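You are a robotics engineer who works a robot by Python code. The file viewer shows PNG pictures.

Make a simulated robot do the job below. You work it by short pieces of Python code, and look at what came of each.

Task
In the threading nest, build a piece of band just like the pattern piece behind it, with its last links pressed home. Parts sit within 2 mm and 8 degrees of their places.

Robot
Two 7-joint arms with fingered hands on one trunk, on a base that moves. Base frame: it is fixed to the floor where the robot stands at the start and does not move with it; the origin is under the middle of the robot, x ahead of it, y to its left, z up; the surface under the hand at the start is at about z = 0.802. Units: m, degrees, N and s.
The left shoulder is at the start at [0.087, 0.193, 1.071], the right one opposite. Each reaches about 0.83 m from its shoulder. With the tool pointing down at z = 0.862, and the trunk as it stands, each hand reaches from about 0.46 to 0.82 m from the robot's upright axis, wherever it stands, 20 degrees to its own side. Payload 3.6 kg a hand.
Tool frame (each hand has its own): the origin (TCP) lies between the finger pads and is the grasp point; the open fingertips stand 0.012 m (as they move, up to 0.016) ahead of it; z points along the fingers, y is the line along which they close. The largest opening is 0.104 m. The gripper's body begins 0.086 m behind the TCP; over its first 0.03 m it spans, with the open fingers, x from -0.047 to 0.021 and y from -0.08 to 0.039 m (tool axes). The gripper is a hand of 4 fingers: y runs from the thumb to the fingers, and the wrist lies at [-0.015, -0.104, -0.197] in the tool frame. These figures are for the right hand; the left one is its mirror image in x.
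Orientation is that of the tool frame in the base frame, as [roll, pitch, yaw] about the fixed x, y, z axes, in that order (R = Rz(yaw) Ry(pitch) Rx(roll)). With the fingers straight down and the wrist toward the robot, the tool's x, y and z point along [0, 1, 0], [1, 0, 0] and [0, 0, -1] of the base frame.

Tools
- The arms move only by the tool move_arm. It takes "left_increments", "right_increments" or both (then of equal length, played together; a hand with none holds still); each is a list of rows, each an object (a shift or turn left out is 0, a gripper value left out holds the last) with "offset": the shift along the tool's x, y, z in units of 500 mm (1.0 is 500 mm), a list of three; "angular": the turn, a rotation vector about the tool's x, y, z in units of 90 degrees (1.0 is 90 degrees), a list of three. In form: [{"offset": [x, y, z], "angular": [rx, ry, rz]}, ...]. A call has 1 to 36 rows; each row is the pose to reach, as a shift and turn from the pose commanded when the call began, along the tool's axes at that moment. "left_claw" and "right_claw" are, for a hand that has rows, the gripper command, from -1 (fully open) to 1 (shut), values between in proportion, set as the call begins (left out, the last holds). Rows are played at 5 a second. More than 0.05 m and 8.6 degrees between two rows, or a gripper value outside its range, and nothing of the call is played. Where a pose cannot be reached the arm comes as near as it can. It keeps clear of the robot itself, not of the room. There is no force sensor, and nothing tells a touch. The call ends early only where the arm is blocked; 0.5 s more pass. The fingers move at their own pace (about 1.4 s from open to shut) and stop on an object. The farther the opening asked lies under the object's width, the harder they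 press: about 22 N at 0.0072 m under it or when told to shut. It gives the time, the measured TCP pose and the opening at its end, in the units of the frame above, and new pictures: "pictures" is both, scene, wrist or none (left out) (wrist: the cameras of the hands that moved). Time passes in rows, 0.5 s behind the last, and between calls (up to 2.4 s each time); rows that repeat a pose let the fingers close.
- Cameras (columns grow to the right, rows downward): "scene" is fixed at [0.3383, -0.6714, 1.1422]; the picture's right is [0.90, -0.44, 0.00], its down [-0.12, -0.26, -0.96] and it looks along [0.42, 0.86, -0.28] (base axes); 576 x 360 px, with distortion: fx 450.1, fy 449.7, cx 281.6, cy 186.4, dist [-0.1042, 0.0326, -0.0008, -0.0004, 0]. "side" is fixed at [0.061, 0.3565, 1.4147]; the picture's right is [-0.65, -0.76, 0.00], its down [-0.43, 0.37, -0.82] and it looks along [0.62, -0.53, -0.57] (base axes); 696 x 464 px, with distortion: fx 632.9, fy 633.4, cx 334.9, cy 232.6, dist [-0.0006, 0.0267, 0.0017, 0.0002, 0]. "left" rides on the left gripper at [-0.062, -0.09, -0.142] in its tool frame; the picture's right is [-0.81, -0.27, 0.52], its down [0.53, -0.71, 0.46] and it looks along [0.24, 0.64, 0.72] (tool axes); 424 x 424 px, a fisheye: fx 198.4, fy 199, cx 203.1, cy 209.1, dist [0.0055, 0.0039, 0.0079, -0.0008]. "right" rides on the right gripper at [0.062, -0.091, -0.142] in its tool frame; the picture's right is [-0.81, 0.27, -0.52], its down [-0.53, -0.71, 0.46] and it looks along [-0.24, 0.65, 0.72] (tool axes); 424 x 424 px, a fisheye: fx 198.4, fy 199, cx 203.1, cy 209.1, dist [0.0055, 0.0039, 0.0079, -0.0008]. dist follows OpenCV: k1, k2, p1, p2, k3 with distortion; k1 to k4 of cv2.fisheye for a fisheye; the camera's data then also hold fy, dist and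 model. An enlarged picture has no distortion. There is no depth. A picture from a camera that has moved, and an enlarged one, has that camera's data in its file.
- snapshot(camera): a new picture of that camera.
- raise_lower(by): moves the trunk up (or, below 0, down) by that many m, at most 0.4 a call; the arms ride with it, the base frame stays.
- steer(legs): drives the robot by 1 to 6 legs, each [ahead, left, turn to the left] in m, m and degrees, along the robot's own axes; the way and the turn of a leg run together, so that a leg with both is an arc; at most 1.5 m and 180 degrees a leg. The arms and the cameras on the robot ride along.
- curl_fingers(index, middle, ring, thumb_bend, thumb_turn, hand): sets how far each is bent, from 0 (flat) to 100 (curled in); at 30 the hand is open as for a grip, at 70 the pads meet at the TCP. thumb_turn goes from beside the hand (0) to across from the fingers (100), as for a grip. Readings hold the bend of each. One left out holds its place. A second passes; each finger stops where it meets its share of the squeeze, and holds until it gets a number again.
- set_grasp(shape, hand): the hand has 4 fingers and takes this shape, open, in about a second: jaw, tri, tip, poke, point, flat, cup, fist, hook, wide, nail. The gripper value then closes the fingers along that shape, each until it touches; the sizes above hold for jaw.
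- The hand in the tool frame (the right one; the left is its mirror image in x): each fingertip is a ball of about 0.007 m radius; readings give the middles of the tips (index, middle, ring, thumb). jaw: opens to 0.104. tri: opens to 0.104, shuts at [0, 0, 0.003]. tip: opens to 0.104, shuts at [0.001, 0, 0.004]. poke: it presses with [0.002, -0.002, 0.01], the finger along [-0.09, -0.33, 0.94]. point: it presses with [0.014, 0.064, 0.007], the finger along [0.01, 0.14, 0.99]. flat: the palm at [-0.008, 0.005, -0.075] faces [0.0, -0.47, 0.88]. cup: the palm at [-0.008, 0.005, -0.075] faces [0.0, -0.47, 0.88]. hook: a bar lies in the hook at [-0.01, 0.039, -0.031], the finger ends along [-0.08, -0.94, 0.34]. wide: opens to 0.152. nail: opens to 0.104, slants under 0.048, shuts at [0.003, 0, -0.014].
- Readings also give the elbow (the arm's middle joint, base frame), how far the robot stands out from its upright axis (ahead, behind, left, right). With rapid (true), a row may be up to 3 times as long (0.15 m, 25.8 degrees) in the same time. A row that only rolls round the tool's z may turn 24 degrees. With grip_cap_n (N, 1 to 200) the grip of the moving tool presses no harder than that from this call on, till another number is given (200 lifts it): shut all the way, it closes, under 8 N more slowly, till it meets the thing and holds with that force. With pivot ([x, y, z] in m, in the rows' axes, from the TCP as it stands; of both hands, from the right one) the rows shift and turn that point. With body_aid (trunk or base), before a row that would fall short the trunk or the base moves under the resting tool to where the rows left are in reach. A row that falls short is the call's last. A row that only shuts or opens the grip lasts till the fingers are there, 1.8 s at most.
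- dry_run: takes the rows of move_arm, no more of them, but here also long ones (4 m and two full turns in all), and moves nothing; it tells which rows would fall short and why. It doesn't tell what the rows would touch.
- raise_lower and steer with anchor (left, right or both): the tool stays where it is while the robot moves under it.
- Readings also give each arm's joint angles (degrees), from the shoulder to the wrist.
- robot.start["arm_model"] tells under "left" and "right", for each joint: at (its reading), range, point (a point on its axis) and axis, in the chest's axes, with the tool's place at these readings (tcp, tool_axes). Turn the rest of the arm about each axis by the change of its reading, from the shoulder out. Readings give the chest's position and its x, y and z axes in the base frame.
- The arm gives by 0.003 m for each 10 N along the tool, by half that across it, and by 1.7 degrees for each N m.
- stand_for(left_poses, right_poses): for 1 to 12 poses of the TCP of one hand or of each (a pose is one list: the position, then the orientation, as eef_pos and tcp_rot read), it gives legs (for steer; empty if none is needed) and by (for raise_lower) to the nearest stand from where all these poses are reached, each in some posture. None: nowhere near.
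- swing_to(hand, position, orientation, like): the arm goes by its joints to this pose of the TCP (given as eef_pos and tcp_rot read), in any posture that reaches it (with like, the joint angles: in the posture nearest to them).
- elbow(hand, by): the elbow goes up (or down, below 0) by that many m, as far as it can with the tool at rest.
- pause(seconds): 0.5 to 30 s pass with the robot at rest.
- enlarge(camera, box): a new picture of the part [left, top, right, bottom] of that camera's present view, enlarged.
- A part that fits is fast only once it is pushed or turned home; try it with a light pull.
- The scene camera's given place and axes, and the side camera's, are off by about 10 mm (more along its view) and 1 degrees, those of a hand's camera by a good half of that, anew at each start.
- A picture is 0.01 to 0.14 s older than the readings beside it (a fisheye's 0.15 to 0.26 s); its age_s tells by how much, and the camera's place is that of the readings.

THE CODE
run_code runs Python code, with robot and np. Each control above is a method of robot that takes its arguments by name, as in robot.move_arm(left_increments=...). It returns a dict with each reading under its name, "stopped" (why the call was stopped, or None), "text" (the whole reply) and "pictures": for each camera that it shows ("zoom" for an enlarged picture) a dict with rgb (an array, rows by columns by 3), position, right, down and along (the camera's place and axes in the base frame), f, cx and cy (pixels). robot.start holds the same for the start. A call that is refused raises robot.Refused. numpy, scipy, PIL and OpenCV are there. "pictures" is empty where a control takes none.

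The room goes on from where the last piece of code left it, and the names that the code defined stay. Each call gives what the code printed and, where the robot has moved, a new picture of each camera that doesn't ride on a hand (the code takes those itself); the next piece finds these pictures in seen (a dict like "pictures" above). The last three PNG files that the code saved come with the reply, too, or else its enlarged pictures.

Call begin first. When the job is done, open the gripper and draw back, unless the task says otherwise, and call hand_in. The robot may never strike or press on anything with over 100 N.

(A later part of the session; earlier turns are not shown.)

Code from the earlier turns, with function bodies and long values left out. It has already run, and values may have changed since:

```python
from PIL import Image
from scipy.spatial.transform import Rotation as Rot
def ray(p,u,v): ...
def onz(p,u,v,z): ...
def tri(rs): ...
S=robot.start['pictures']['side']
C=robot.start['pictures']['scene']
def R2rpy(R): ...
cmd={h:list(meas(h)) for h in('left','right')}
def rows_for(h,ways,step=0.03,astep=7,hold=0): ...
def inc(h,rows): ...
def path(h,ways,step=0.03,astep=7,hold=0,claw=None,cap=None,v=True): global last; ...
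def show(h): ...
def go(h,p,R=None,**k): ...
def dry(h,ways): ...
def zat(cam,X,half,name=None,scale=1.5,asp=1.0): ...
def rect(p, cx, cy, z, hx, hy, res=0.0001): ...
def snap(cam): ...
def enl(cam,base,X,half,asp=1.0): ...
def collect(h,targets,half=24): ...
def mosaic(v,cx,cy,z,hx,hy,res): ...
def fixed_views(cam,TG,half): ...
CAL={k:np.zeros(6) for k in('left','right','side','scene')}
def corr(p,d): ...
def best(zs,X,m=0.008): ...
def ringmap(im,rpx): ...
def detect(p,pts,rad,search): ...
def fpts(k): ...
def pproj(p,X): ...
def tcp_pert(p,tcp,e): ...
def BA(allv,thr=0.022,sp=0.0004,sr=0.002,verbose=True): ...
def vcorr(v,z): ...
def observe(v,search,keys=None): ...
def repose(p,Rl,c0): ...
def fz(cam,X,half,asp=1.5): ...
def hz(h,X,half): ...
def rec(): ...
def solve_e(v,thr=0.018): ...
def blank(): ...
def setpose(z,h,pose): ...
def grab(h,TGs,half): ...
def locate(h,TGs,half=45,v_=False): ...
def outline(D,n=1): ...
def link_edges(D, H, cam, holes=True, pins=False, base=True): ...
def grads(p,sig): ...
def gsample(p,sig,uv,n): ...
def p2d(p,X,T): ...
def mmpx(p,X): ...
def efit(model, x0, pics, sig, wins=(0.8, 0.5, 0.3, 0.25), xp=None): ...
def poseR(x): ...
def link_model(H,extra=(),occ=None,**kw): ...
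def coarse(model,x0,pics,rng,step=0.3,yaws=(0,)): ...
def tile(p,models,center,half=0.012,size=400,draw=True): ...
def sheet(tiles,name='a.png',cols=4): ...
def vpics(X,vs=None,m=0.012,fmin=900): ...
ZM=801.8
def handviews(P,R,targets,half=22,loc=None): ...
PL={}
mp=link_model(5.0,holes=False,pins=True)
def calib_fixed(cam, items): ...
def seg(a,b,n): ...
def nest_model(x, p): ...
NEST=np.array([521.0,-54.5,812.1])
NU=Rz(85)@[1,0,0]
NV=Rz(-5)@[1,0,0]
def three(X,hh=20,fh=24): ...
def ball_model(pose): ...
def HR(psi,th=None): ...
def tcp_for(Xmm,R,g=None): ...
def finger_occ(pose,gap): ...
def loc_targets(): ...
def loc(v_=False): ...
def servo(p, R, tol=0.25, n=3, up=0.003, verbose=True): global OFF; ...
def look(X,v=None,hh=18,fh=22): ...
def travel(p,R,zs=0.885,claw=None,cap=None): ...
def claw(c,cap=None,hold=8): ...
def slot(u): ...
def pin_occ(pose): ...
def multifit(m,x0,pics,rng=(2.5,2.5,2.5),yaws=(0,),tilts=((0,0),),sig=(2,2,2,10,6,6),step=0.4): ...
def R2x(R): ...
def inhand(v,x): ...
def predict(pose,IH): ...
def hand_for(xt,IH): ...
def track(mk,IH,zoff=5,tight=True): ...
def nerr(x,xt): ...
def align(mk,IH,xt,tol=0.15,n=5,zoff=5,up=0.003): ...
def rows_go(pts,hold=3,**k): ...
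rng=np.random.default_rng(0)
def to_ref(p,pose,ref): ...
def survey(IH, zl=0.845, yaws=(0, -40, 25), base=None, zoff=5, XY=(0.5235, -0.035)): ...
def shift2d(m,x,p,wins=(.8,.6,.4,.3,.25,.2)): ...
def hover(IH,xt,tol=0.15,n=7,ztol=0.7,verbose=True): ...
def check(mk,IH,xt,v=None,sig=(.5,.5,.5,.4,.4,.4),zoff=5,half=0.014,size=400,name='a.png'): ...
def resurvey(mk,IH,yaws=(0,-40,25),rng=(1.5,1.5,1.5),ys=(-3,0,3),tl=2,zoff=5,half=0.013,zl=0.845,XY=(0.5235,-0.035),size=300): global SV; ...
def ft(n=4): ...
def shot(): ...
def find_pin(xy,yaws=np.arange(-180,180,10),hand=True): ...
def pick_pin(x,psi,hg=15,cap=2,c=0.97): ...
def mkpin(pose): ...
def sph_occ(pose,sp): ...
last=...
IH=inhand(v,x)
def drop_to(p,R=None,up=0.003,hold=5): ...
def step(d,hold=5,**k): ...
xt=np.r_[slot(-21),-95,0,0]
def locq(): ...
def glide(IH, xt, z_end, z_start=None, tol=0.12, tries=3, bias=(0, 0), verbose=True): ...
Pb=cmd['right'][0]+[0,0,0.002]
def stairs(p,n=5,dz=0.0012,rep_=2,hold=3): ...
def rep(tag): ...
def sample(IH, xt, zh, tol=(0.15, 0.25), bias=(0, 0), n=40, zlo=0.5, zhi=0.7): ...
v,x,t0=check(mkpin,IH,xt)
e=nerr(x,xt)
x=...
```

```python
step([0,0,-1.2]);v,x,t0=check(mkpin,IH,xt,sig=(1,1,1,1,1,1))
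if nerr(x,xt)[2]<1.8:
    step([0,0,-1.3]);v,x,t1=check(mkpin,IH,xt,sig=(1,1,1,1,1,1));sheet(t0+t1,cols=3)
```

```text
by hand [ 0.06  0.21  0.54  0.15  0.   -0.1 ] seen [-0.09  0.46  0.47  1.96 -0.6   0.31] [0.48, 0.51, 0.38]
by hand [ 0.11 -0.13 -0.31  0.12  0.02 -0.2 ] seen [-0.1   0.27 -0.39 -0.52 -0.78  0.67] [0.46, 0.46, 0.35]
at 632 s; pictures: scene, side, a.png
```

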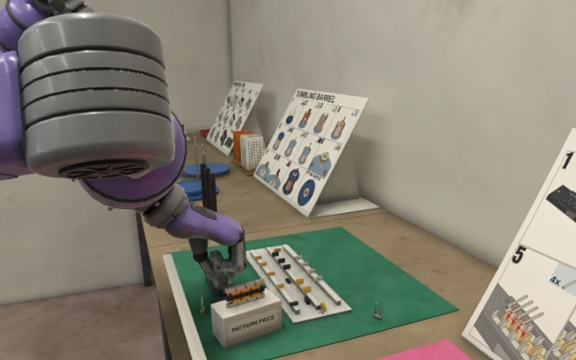

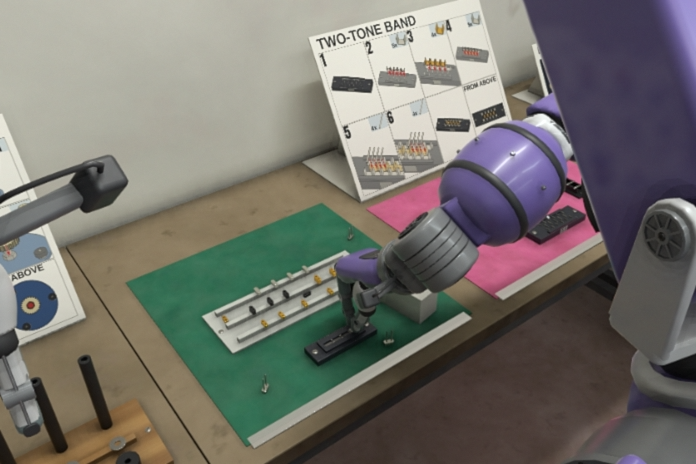

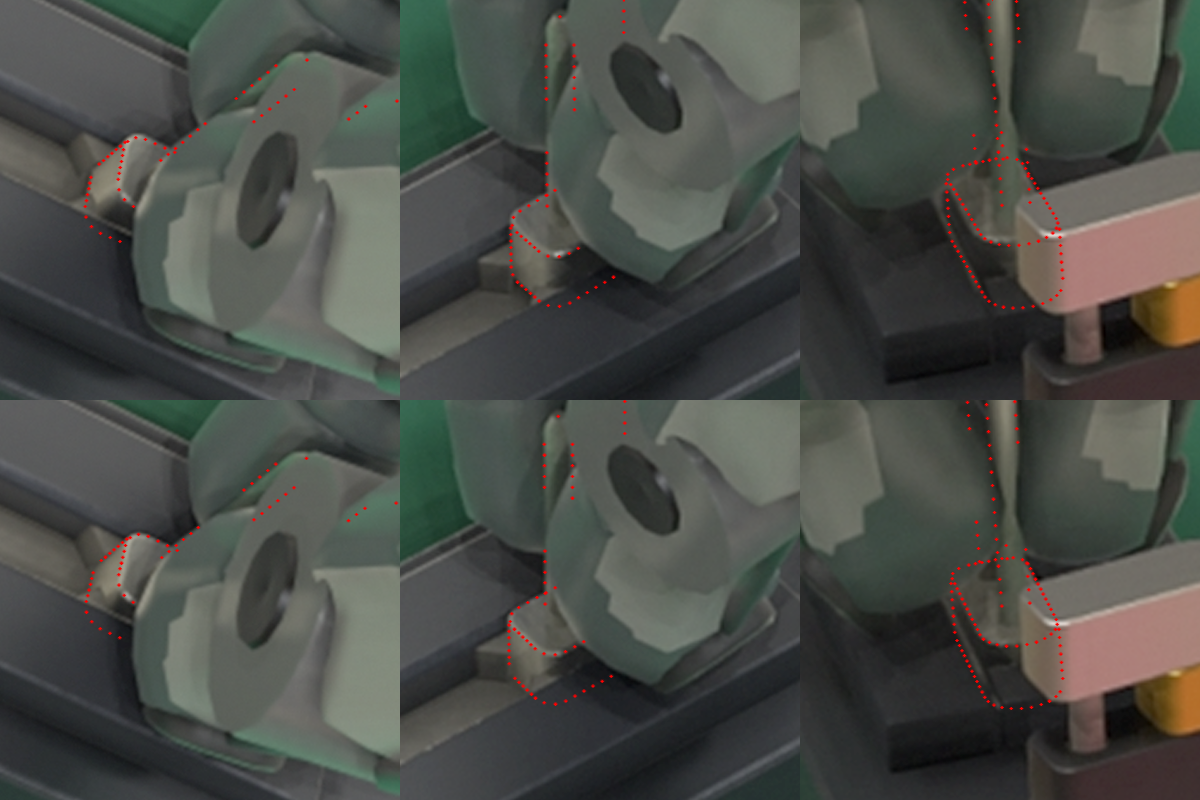

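```python
def release(c=0.78,up=0.03):
    claw(0.9,hold=3);claw(c,hold=4)
    go('right',cmd['right'][0]+[0,0,up],step=0.005,hold=3,v=False)
release()
def pins_only(zmin=5.0):
    def m(x,p):
        X,T,W=mp(x,p);return X,T,W*(X[:,2]*1e3>NEST[2]+zmin-0.6)
    return m
def nest_pics(X=None,park=True):
    if park: go('right',[0.545,-0.10,0.90],HR(-5),hold=4,v=False)
    X=np.r_[NEST[:2]*1e-3,0.826] if X is None else X
    v=loc();w=grab('right',[X],26);w['e']=v['e']
    return [vcorr(w,w['z'][0]),fz('side',X,34,1.5),fz('scene',X,26,1.5)]
def fit_pins(us,pics,zmin=5.0,show=True):
    out=[]
    for u in us:
        xt=np.r_[slot(u),-95,0,0];x,s,q=efit(pins_only(zmin),xt,pics,[.5,.5,.5,2,2,2],wins=(.8,.6,.5,.4,.3,.25,.2))
        tips=[(x[:3]+poseR(x)@[a,0,24.4]-NEST) for a in(3.5,-3.5)]
        print('slot',u,np.round(nerr(x,xt),2),q,'tips u,v',[(round(t@NU,2),round(t@NV,2)) for t in tips]);out.append(x)
    if show: sheet([tile(p,[(pins_only(zmin),x) for x in out],np.r_[slot(np.mean(us))[:2]*1e-3,0.825],0.016+0.006*(len(us)-1),450) for p in pics])
    return out
pics=nest_pics();fit_pins([-21],pics)
```

```text
w 0.0027 [  0.3   9.9   5.2   0.  -11.8   3.5]
w 0.0072 [  0.1  13.    4.5   0.3 -12.5   2.6]
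slot -21 [-0.12 -0.06 -0.17  0.42  0.46 -0.14] [0.83, 0.32, 0.58] tips u,v [(np.float64(-24.81), np.float64(0.02)), (np.float64(-17.81), np.float64(-0.03))]
at 643 s; pictures: scene, side, a.png
```

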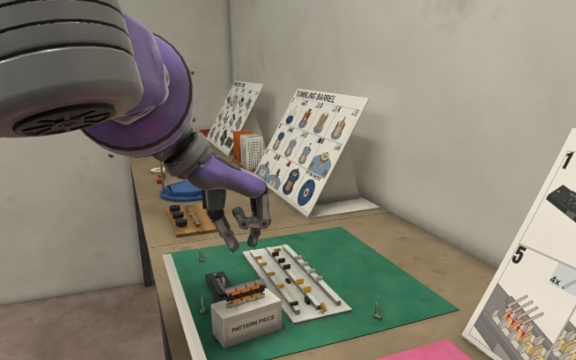

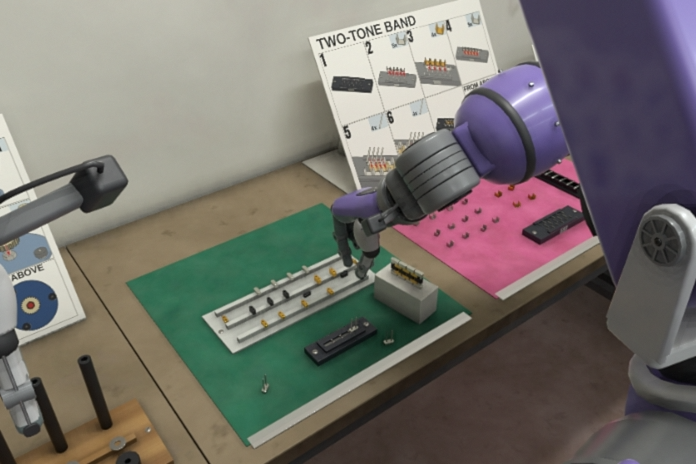

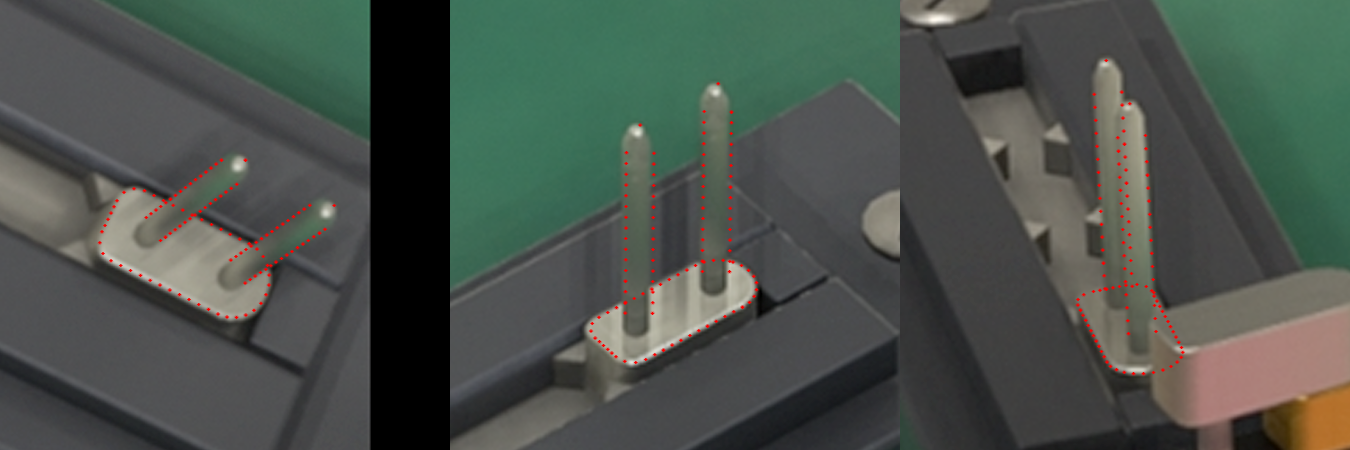

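```python
NEST[2]=811.95
x,tl=find_pin(PL['C'][:2],np.arange(-130,-100,5));PL['C']=x
IH=pick_pin(x,x[3]+90)
go('right',cmd['right'][0]+[0,0,0.01],v=False)
IH=resurvey(mkpin,IH,yaws=(25,-40,0),rng=(2.5,2.5,1.5),ys=(-5,0,5,10),tl=3,zl=0.848);print(IH[0],R2x(IH[1]),ft(2))
```

```text
pin link [ 477.02 -100.68  802.1  -116.83   -0.     -0.  ] [0.69, 0.7, 0.38]
  servo err [ 0.46  0.76 -0.65] [ 0.1 -0.3  0.3] 7
  servo err [-0.46  0.07  0.2 ] [ 0.1 -0.3  0.2] 7
  servo err [ 0.36 -0.36  0.34] [ 0.1 -0.3  0.2] 7
 at grasp [-0.08  0.49 -0.58] 7
w 0.0114 [  0.7  10.1   3.9  -0.2 -10.8   1.8]
w 0.0 [ 1.8  5.6  4.9  0.7 -8.1  2.3]
 change [-0.84  0.38 -0.62  6.75 -0.56 -1.6 ] [0.67, 0.58, 0.72, 0.74, 0.7, 0.6, 0.64]
 change [-0.86  0.38 -0.62  6.53 -0.39 -1.95] [0.63, 0.54, 0.73, 0.75, 0.72, 0.62, 0.62]
 change [-0.86  0.38 -0.62  6.49 -0.38 -1.97] [0.59, 0.54, 0.73, 0.74, 0.73, 0.61, 0.62]
 per view [[0.02, 0.06], [0.03, -0.02], [0.03, -0.05], [0.01, 0.08], [0.04, -0.04], [-0.07, 0.07], [0.04, 0.06]]
[ 0.4694 -1.1865 18.8714] [173.4673   0.2343 173.7234] [[1.8, 5.6, 4.9], [0.7, -8.1, 2.3]]
at 669 s; pictures: scene, side, a.png
```

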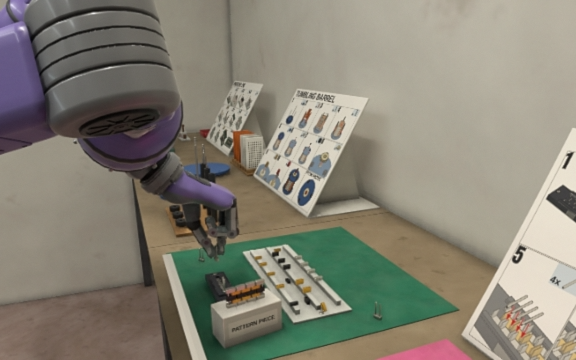

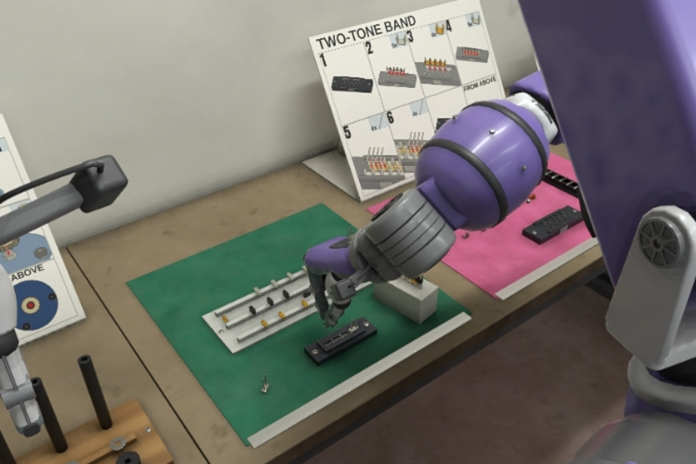

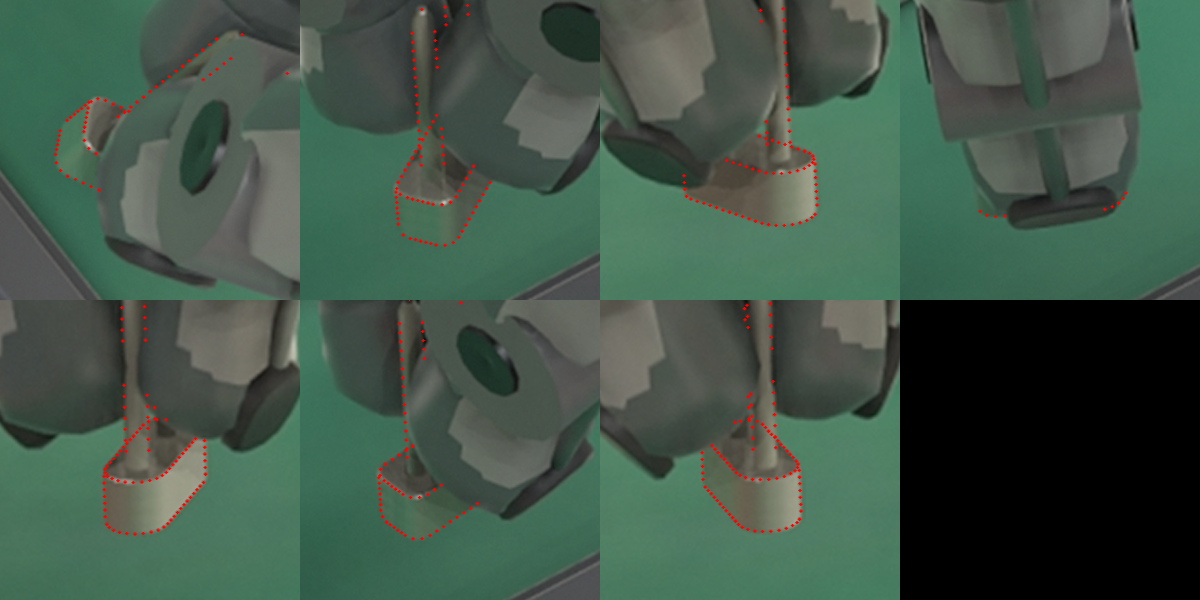

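```python
def insert(IH,xt,zh,z_eng,tol=(0.13,0.22),lim=(0.24,0.36),bias=(0,0),n=6):
    # hover at zh, then straight down until the link is below z_eng; start again if it jumps sideways before that
    for t in range(n):
        v=sample(IH,xt,zh,tol,bias)
        if v is None: return None
        ok=True;log=[]
        while True:
            step([0,0,-1.2],4);v=locq();e=nerr(predict((v['p'],v['R']),IH),xt);log.append('%.2f,%.2f,%.1f'%tuple(e[:3]))
            if e[2]<z_eng: break
            if abs(e[0]-bias[0])>lim[0] or abs(e[1]-bias[1])>lim[1]: ok=False;break
        print('  down',' | '.join(log))
        if ok: return v
def seat_pin(IH,u):
    global xt
    xt=np.r_[slot(u),-95,0,0]
    p,R=hand_for(xt+[0,0,34,0,0,0],IH);go('right',p,R,v=False)
    v=insert(IH,xt,5.7,2.5,bias=(-0.03,0))
    if v is None: return
    v,x,t0=check(mkpin,IH,xt,sig=(1,1,1,1,1,1))
    e=nerr(x,xt);eh=nerr(predict((v['p'],v['R']),IH),xt)
    if e[2]-eh[2]<0.45:
        while eh[2]>0.1:
            step([0,0,-1.2],4);v=locq();eh=nerr(predict((v['p'],v['R']),IH),xt)
        v,x,t1=check(mkpin,IH,xt,sig=(1,1,1,1,1,1));sheet(t0+t1,cols=3)
seat_pin(IH,-7)
```

```text
hover after 6 tries: 0.03,-0.03,0.6 rot [-0.1  0.  -0.2]
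  down 0.08,-0.10,4.2 | 0.09,-0.28,3.4 | 0.14,-0.39,2.5
  hover after 11 tries: -0.08,0.16,-0.3 rot [-0.1 -0.  -0.2]
  down -0.10,0.23,4.4 | -0.02,-0.10,3.7 | -0.03,-0.02,2.3
by hand [-0.07  0.03  2.23 -0.08 -0.01 -0.26] seen [-0.02  0.13  2.27  0.29  0.07 -0.44] [0.64, 0.7, 0.5]
by hand [ 0.08 -0.23 -0.58 -0.09  0.01 -0.31] seen [ 0.16 -0.41  0.13 -5.36  0.41 -0.78] [0.44, 0.53, 0.44]
at 720 s; pictures: scene, side, a.png
```

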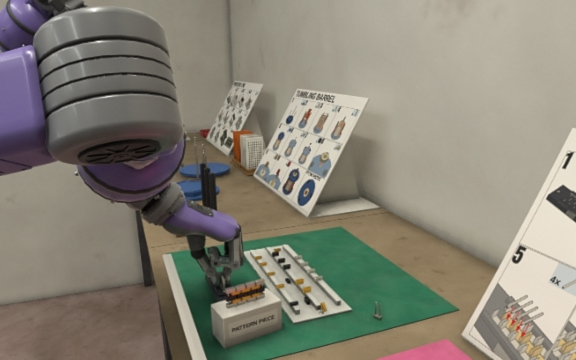

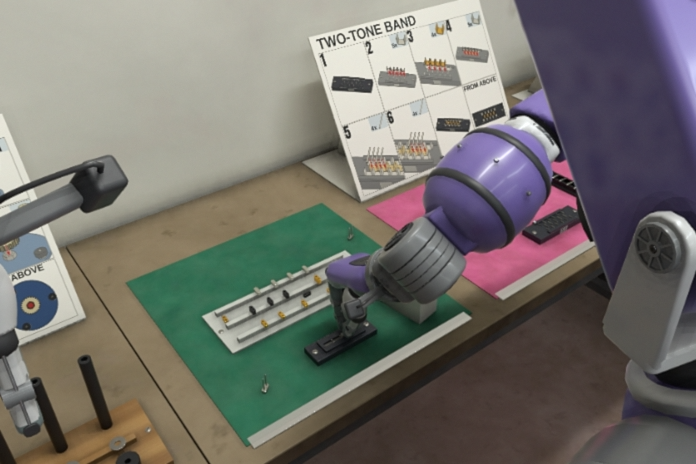

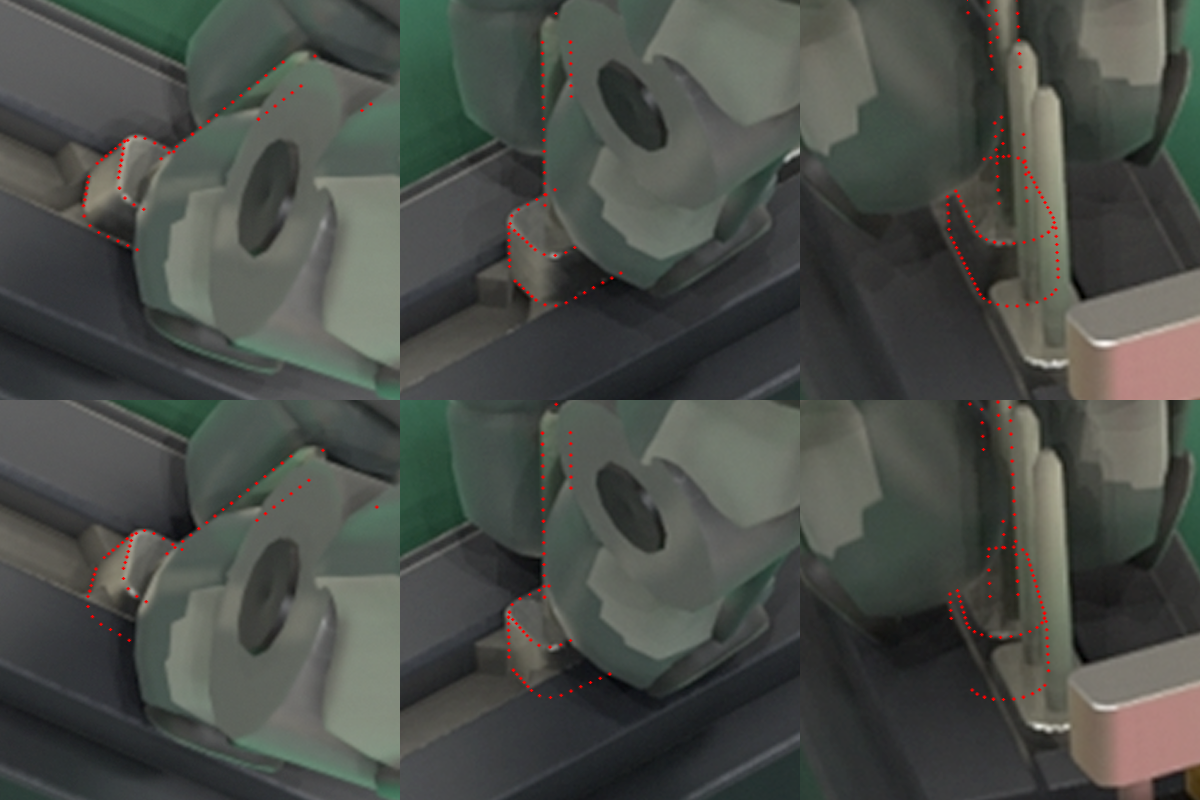

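```python
release()
def nest_pics(X=None,park=True):
    if park: go('right',[0.585,-0.115,0.90],HR(-5),hold=4,v=False)
    X=np.r_[NEST[:2]*1e-3,0.826] if X is None else X
    v=loc();w=grab('right',[X],36);w['e']=v['e']
    return [vcorr(w,w['z'][0]),fz('side',X,34,1.5),fz('scene',X,26,1.5)]
pics=nest_pics();fit_pins([-21,-7],pics)
x=PL['B'];R=HR(x[3]+90);pg=tcp_for([x[0],x[1],ZM+15],R)
print(dry('right',[([pg[0],pg[1],0.885],R),(pg,None)]))
```

```text
w 0.0075 [  0.5  10.    3.9   0.4 -11.5   2.4]
w 0.0127 [  1.3  13.1   3.9   0.  -13.3   3.6]
slot -21 [-0.01  0.02 -0.03 -0.12  0.09 -0.09] [0.68, 0.85, 0.61] tips u,v [(np.float64(-24.55), np.float64(0.06)), (np.float64(-17.55), np.float64(0.07))]
slot -7 [-0.01  0.21 -0.01 -0.19  0.   -0.06] [0.82, 0.85, 0.51] tips u,v [(np.float64(-10.51), np.float64(0.23)), (np.float64(-3.51), np.float64(0.25))]
every row is in reach
right fingertips at the last pose, as now bent (base frame): [[0.534, 0.079, 0.817], [0.522, 0.06, 0.867], [0.527, 0.043, 0.876], [0.513, 0.064, 0.816]]
at 727 s; pictures: scene, side, a.png
```

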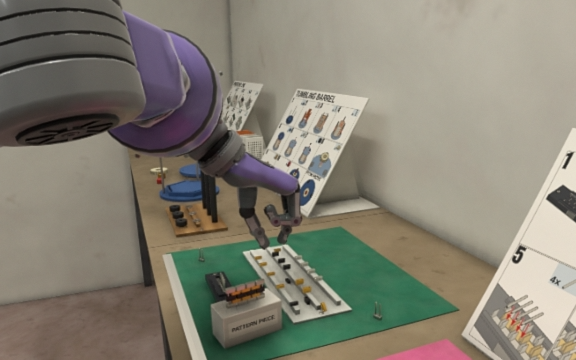

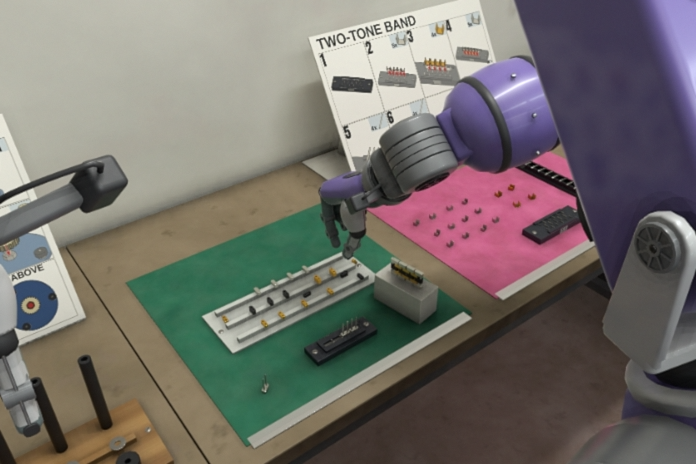

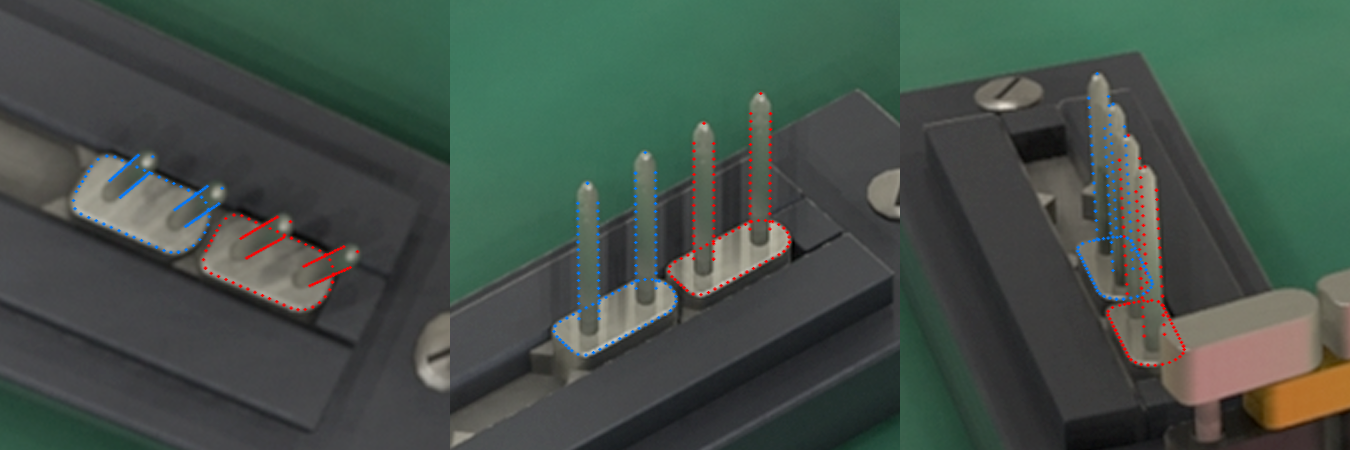

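```python
x,tl=find_pin(PL['B'][:2],np.arange(-70,-45,5));PL['B']=x
IH=pick_pin(x,x[3]+90)
go('right',cmd['right'][0]+[0,0,0.01],v=False)
IH=resurvey(mkpin,IH,yaws=(25,-40,0),rng=(2.5,2.5,1.5),ys=(-5,0,5,10),tl=3,zl=0.848,size=200);print(IH[0],R2x(IH[1]),ft(2))
Image.open('a.png').save('b.png')
pv=np.array([shift2d(SV[2],SV[3],p)[0] for p in SV[1]])
if np.median(np.abs(pv))<0.1: seat_pin(IH,7)
```

```text
pin link [524.37  69.43 801.79 -58.08   0.    -0.  ] [0.54, 0.64]
  servo err [0. 0. 0.] [0. 0. 0.] 0
 at grasp [0. 0. 0.] 0
w 0.0064 [  1.    9.6   3.8   0.  -11.2   2.7]
w 0.0002 [ 0.7  5.9  3.5  0.5 -6.1  2.7]
 change [ 0.43 -0.81 -0.18  7.28 -1.09 -1.02] [0.75, 0.56, 0.57, 0.72, 0.67, 0.38, 0.45]
 change [ 0.43 -0.81 -0.18  7.28 -1.08 -1.03] [0.76, 0.53, 0.55, 0.72, 0.67, 0.38, 0.46]
 change [ 0.43 -0.81 -0.18  7.3  -1.08 -1.04] [0.76, 0.55, 0.54, 0.72, 0.67, 0.38, 0.45]
 per view [[-0.02, 0.04], [-0.09, -0.02], [0.04, -0.14], [-0.04, 0.07], [0.06, -0.05], [0.14, 0.17], [-0.16, 0.06]]
[-0.6056 -0.6641 19.3487] [172.6557   0.5062 174.5146] [[0.7, 5.9, 3.5], [0.5, -6.1, 2.7]]
  hover after 11 tries: -0.10,0.12,-0.1 rot [-0.2  0.1 -0.1]
  down -0.09,0.12,4.6 | -0.12,0.19,3.5 | -0.06,-0.04,2.5
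by hand [-0.05 -0.12  2.53 -0.2   0.08 -0.18] seen [-0.12  0.17  2.19  0.54 -0.11 -0.13] [0.56, 0.61, 0.46]
by hand [ 0.09 -0.44 -0.33 -0.2   0.1  -0.24] seen [ 0.13 -0.45  0.21 -3.91  0.82 -1.24] [0.46, 0.43, 0.34]
at 781 s; pictures: scene, side, b.png, a.png
```

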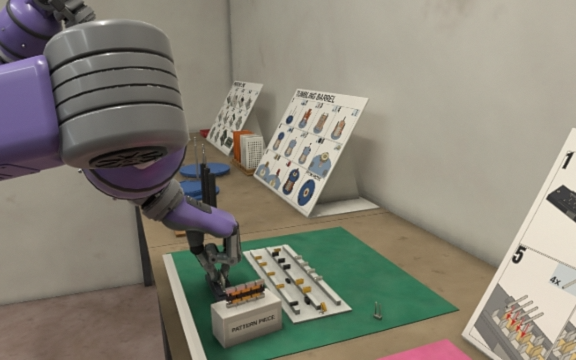

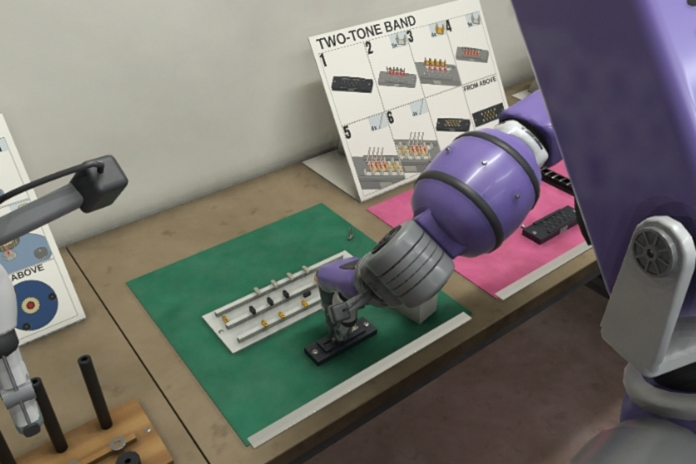

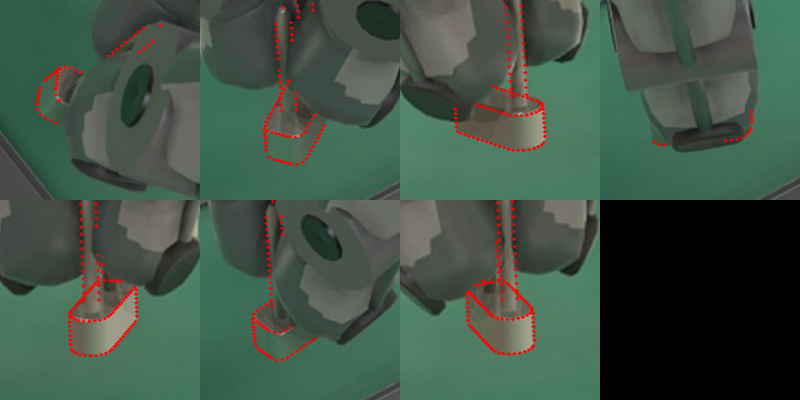

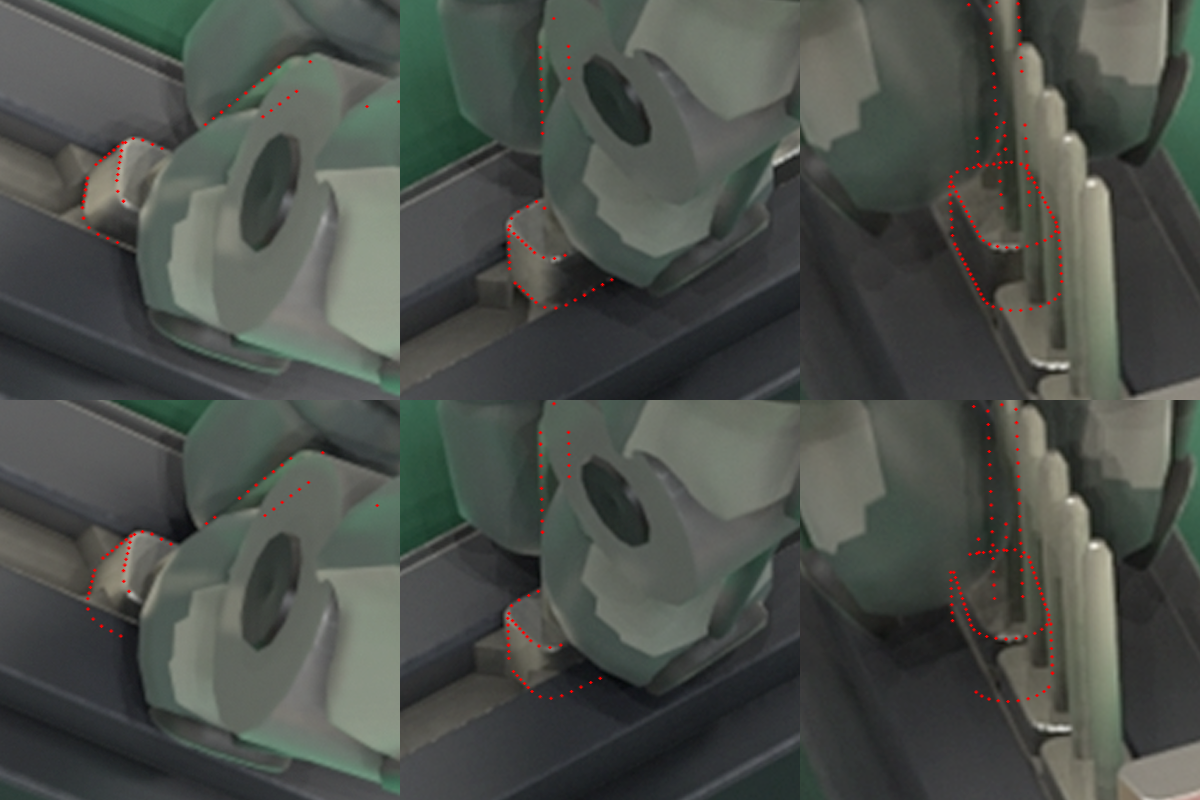

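```python
release()
pics=nest_pics();fit_pins([-21,-7,7],pics)
x=PL['D'];R=HR(x[3]-90);pg=tcp_for([x[0],x[1],ZM+15],R)
print(dry('right',[([pg[0],pg[1],0.885],R),(pg,None)]))
for xy in((0.526,0.035),(0.49,-0.02),(0.56,0.08)):
    print(xy,dry('right',[([xy[0],xy[1],0.89],HR(-60)),([xy[0],xy[1],0.89],HR(-150)),([xy[0],xy[1],0.82],None)])[:250])
```

```text
w 0.0045 [  1.2  10.2   4.9  -0.1 -11.7   2.9]
w 0.0098 [  1.   12.2   4.9  -0.5 -14.3   2.4]
slot -21 [-0.02  0.03 -0.03 -0.15  0.09 -0.1 ] [0.65, 0.84, 0.61] tips u,v [(np.float64(-24.56), np.float64(0.06)), (np.float64(-17.56), np.float64(0.08))]
slot -7 [-0.02  0.18 -0.03  0.01  0.04 -0.27] [0.82, 0.83, 0.54] tips u,v [(np.float64(-10.54), np.float64(0.3)), (np.float64(-3.54), np.float64(0.3))]
slot 7 [-0.08  0.13 -0.01  0.28 -0.05 -0.13] [0.83, 0.83, 0.54] tips u,v [(np.float64(3.44), np.float64(0.21)), (np.float64(10.44), np.float64(0.17))]
every row is in reach
right fingertips at the last pose, as now bent (base frame): [[0.702, -0.22, 0.817], [0.684, -0.236, 0.867], [0.685, -0.252, 0.876], [0.676, -0.229, 0.816]]
(0.526, 0.035) right hand would fall short: row 8, 9, 10, 11, 12 (row 8: the arm would meet the robot's body; short by 0.0 m and 11.0 degrees; no clear posture reaches the last pose from here; it does with the base 0.1 m ahead and 0.0 to the left; it does with the 
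(0.49, -0.02) every row is in reach
right fingertips at the last pose, as now bent (base frame): [[0.479, -0.025, 0.815], [0.492, -0.006, 0.866], [0.487, 0.009, 0.875], [0.502, -0.011, 0.815]]
(0.56, 0.08) right hand would fall short: row 6, 7, 8, 9, 10, 11, 12 (row 6: the arm would meet the robot's body; short by 0.0 m and 16.0 degrees; no clear posture reaches the last pose from here; it does with the base 0.071 m ahead and 0.071 to the left and the
at 787 s; pictures: scene, side, a.png
```

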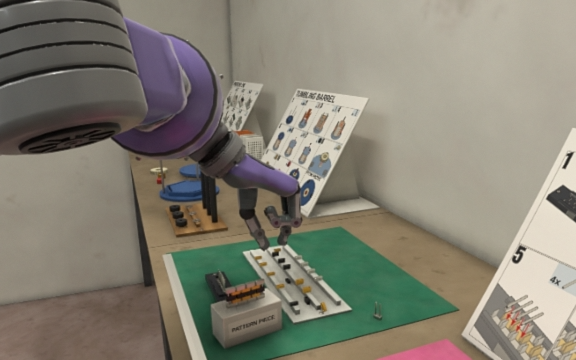

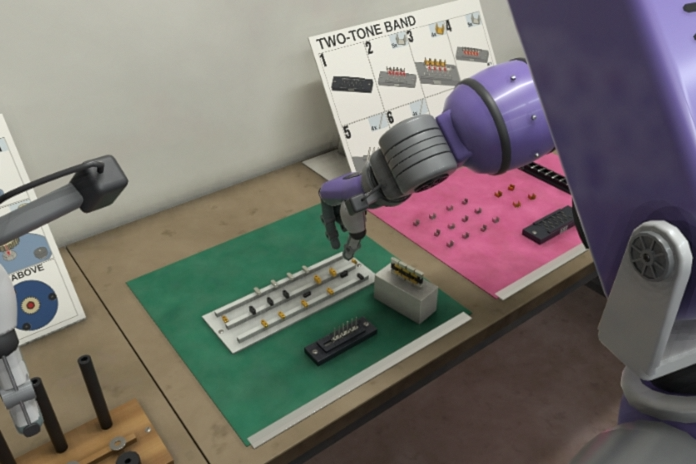

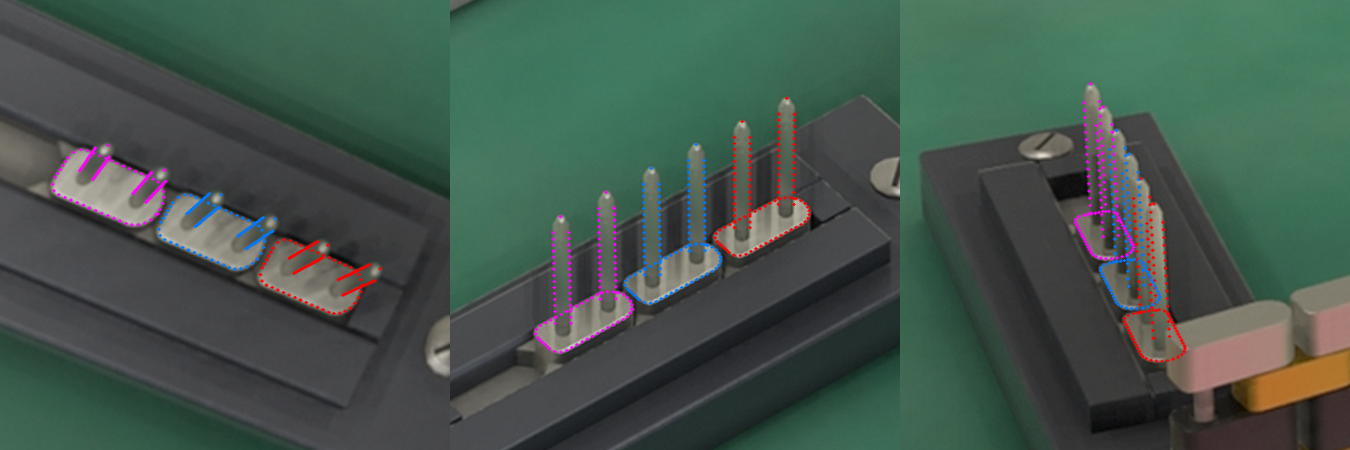

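```python
Sc=corr(S,CAL['side']);Cc=corr(C,CAL['scene'])
print('board foot',onz(Sc,358,200,0.80),onz(Sc,517,135,0.80),onz(Cc,462,336,0.8))
print('strip',onz(Sc,250,436,0.802),onz(Sc,466,313,0.802))
print('board edge',tri([ray(Sc,309,35),ray(corr(robot.start['pictures']['right'],CAL['right']),562/2,243/2)]))
for xy in((0.485,0.0),(0.482,-0.03)):
    print(xy,dry('right',[([xy[0],xy[1],0.89],HR(-60)),([xy[0],xy[1],0.89],HR(-152)),([xy[0],xy[1],0.82],None)])[:250])
blank()
```

```text
board foot [ 0.7704 -0.3194  0.8   ] [ 0.7289 -0.7462  0.8   ] [ 0.762  -0.3127  0.8   ]
strip [0.4813 0.1234 0.802 ] [ 0.446  -0.2249  0.802 ]
board edge (array([ 0.9069, -0.3294,  1.0648]), [0.002215411359507495, 0.0022154113595073285])
(0.485, 0.0) every row is in reach
right fingertips at the last pose, as now bent (base frame): [[0.474, -0.005, 0.815], [0.487, 0.014, 0.866], [0.483, 0.029, 0.875], [0.497, 0.008, 0.815]]
(0.482, -0.03) every row is in reach
right fingertips at the last pose, as now bent (base frame): [[0.471, -0.035, 0.815], [0.484, -0.016, 0.866], [0.48, -0.001, 0.875], [0.494, -0.021, 0.815]]
at 787 s; pictures: scene, side, a.png
```

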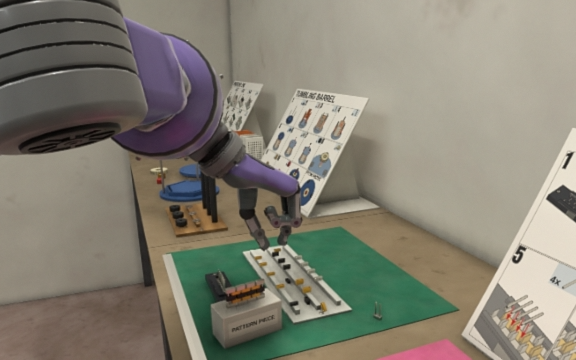

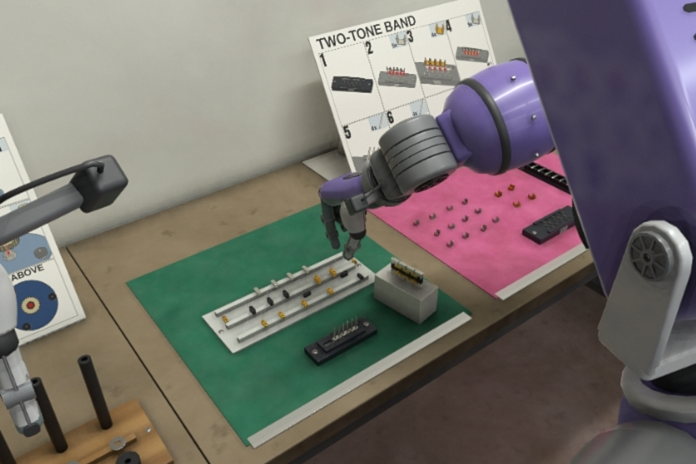

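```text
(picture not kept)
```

```python
def survey(IH,zl=0.845,yaws=(0,-40,25),base=None,zoff=5,XY=(0.5235,-0.035)):
    pics=[];ref=None
    yb=-95 if (IH[1][:,0])[0]<0 else 85
    for yw in yaws:
        p,R=hand_for(np.r_[XY[0]*1e3,XY[1]*1e3,zl*1e3,yb+yw,0,0],IH)
        go('right',p,R,hold=6,v=False)
        v,ps=look((predict(cmd['right'],IH)[:3]+[0,0,zoff])*1e-3);pose=(v['p'],v['R'])
        if len(v.get('res',[]))<5: print('few landmarks',yw,v.get('res'))
        if ref is None: ref=pose;pics.append(ps[0])
        pics+=[to_ref(q,pose,ref) for q in ps[1:]]
    return ref,pics
x=PL['D']
IH=pick_pin(x,x[3]-90)
go('right',[0.69,-0.226,0.90],v=False);go('right',[0.5235,-0.035,0.89],HR(15),v=False)
IH=resurvey(mkpin,IH,yaws=(20,-30),rng=(2.5,2.5,1.5),ys=(-5,0,5,10),tl=3,zl=0.85,size=250);print(IH[0],R2x(IH[1]),ft(2))
xd=np.array([488,2,ZM,-58,0,0.]);p,R=hand_for(xd,IH);print(p,R2rpy(R))
print(dry('right',[([p[0],p[1],0.885],HR(-80)),([p[0],p[1],0.885],R),(p,None)])[:300])
```

```text
servo err [0. 0. 0.] [0. 0. 0.] 0
 at grasp [0. 0. 0.] 0
w 0.0071 [  1.3  10.    4.4   0.4 -10.7   2.9]
w 0.0003 [ 2.   6.1  4.1  0.  -7.3  2.8]
 change [-0.81 -1.03  0.33  6.06 -1.56  2.27] [0.75, 0.7, 0.7, 0.66, 0.67]
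 change [-0.81 -1.03  0.33  6.04 -1.54  2.26] [0.73, 0.71, 0.69, 0.66, 0.68]
 change [-0.79 -1.15  0.32  5.34  0.11  3.39] [0.55, 0.47, 0.63, 0.71, 0.57]
 per view [[0.01, 0.05], [-0.0, -0.01], [0.01, 0.09], [-0.1, -0.02], [0.03, -0.08]]
[-0.4768 -1.8041 18.7801] [  -5.9131    2.0473 -173.2453] [[2.0, 6.1, 4.1], [-0.6, -8.2, 1.7]]
[0.4888 0.0014 0.8206] [173.0686   1.3277 -64.1144]
every row is in reach
right fingertips at the last pose, as now bent (base frame): [[0.484, -0.001, 0.817], [0.493, 0.014, 0.87], [0.49, 0.03, 0.878], [0.496, 0.007, 0.817]]
at 806 s; pictures: scene, side, a.png
```

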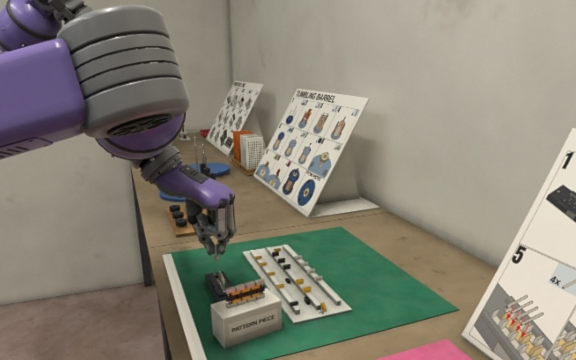

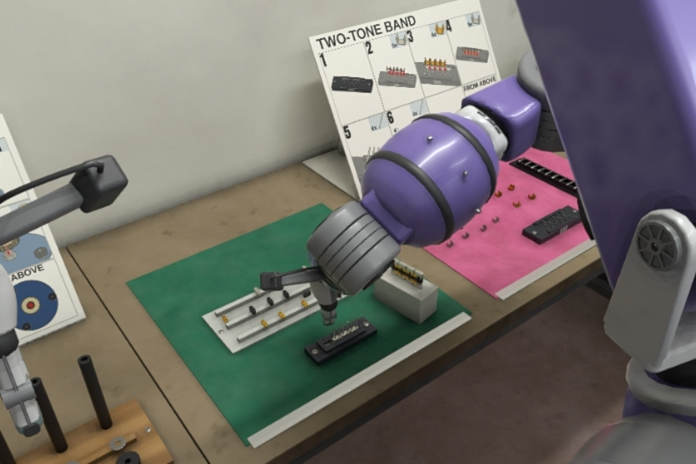

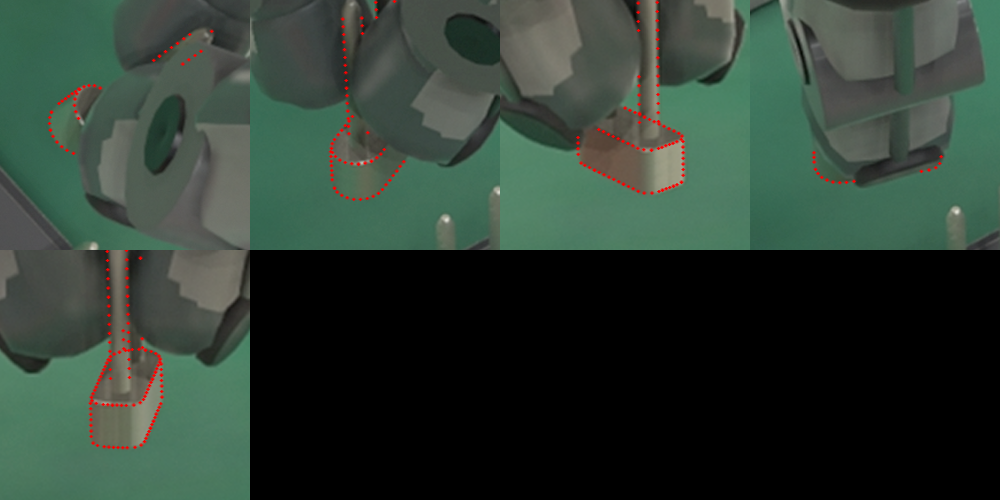

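```python
t=dry('right',[([p[0],p[1],0.885],HR(34)),([p[0],p[1],0.82],None)]);print(t[:300])
if t.startswith('every'):
    r=path('right',[([p[0],p[1],0.885],HR(-80)),([p[0],p[1],0.885],R),(p+[0,0,0.004],None,0.01)],hold=5)
    if not r['stopped']:
        v=loc(True);x=predict((v['p'],v['R']),IH);print(np.round(x,2))
        Xc=(x[:3]+[0,0,8])*1e-3;pics=[fz('side',Xc,30),fz('scene',Xc,26)]
        sheet([tile(q,[(mkpin((v['p'],v['R'])),x)],Xc,0.02,350) for q in pics])
```

```text
every row is in reach
right fingertips at the last pose, as now bent (base frame): [[0.493, 0.009, 0.816], [0.488, -0.008, 0.87], [0.494, -0.023, 0.878], [0.482, -0.001, 0.817]]
right pos [0.4892 0.0034 0.8233] err mm [ 0.37  2.01 -1.34] rot err [-0.14  0.01  0.12] w 0.0001
true-cmd [0. 0. 0.] [0. 0. 0.] read-cmd [ 0.4  2.  -1.3] 0
[488.    2.  805.8 -58.    0.    0. ]
at 812 s; pictures: scene, side, a.png
```

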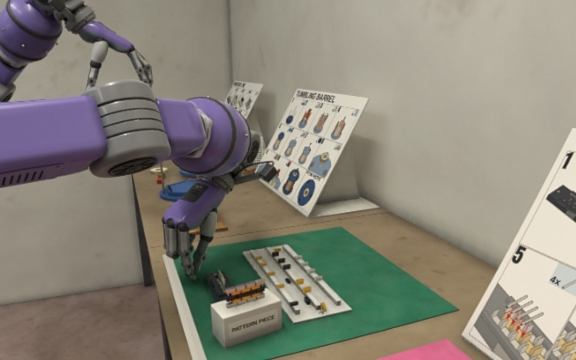

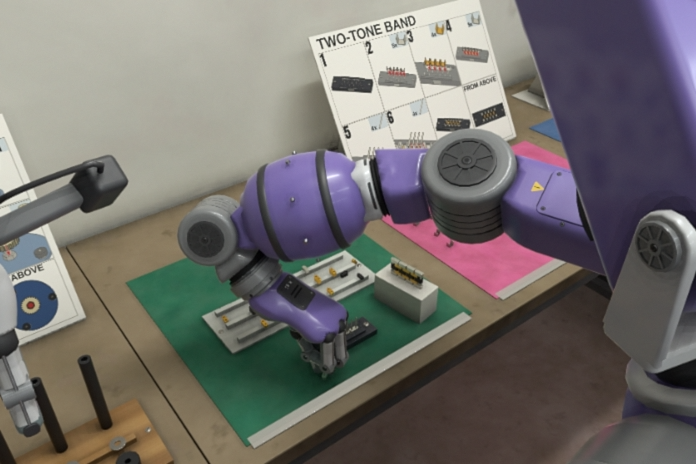

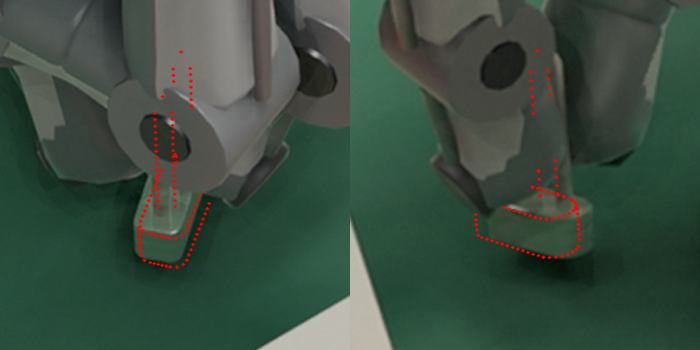

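```python
m=mkpin((v['p']+[0.0015,0,0],v['R']))
o=multifit(m,x,pics,rng=(2.5,2.5,2),sig=(2,2,2,2,2,2));print(np.round(o[0][1],2),o[0][3]);x=o[0][1]
dz=x[2]-(ZM+0.2)
if 2.5<dz<5.5:
    go('right',cmd['right'][0]-[0,0,(dz+0.4)*1e-3],step=0.0015,hold=4,v=False)
    release(0.76,0.035)
    path('right',[(np.r_[cmd['right'][0][:2],0.89],None),([0.53,-0.03,0.90],HR(-80)),([0.56,-0.06,0.90],HR(-5))],hold=5)
    x,tl=find_pin(x[:2],np.arange(-80,-40,5));PL['D']=x;sheet(tl)
```

```text
[489.39   1.82 805.29 -54.93  -0.15  -2.2 ] [0.5, 0.69]
w 0.0048 [  0.8  10.    3.1   0.7 -10.4   2.6]
w 0.0126 [  1.4  12.5   4.1  -0.5 -13.8   2.7]
right pos [ 0.5594 -0.0578  0.8987] err mm [-0.6  2.2 -1.3] rot err [-0.21 -0.08  0.1 ] w 0.0127
pin link [489.45   1.69 802.07 -55.28   0.     0.  ] [0.76, 0.69, 0.8]
at 825 s; pictures: scene, side, a.png
```

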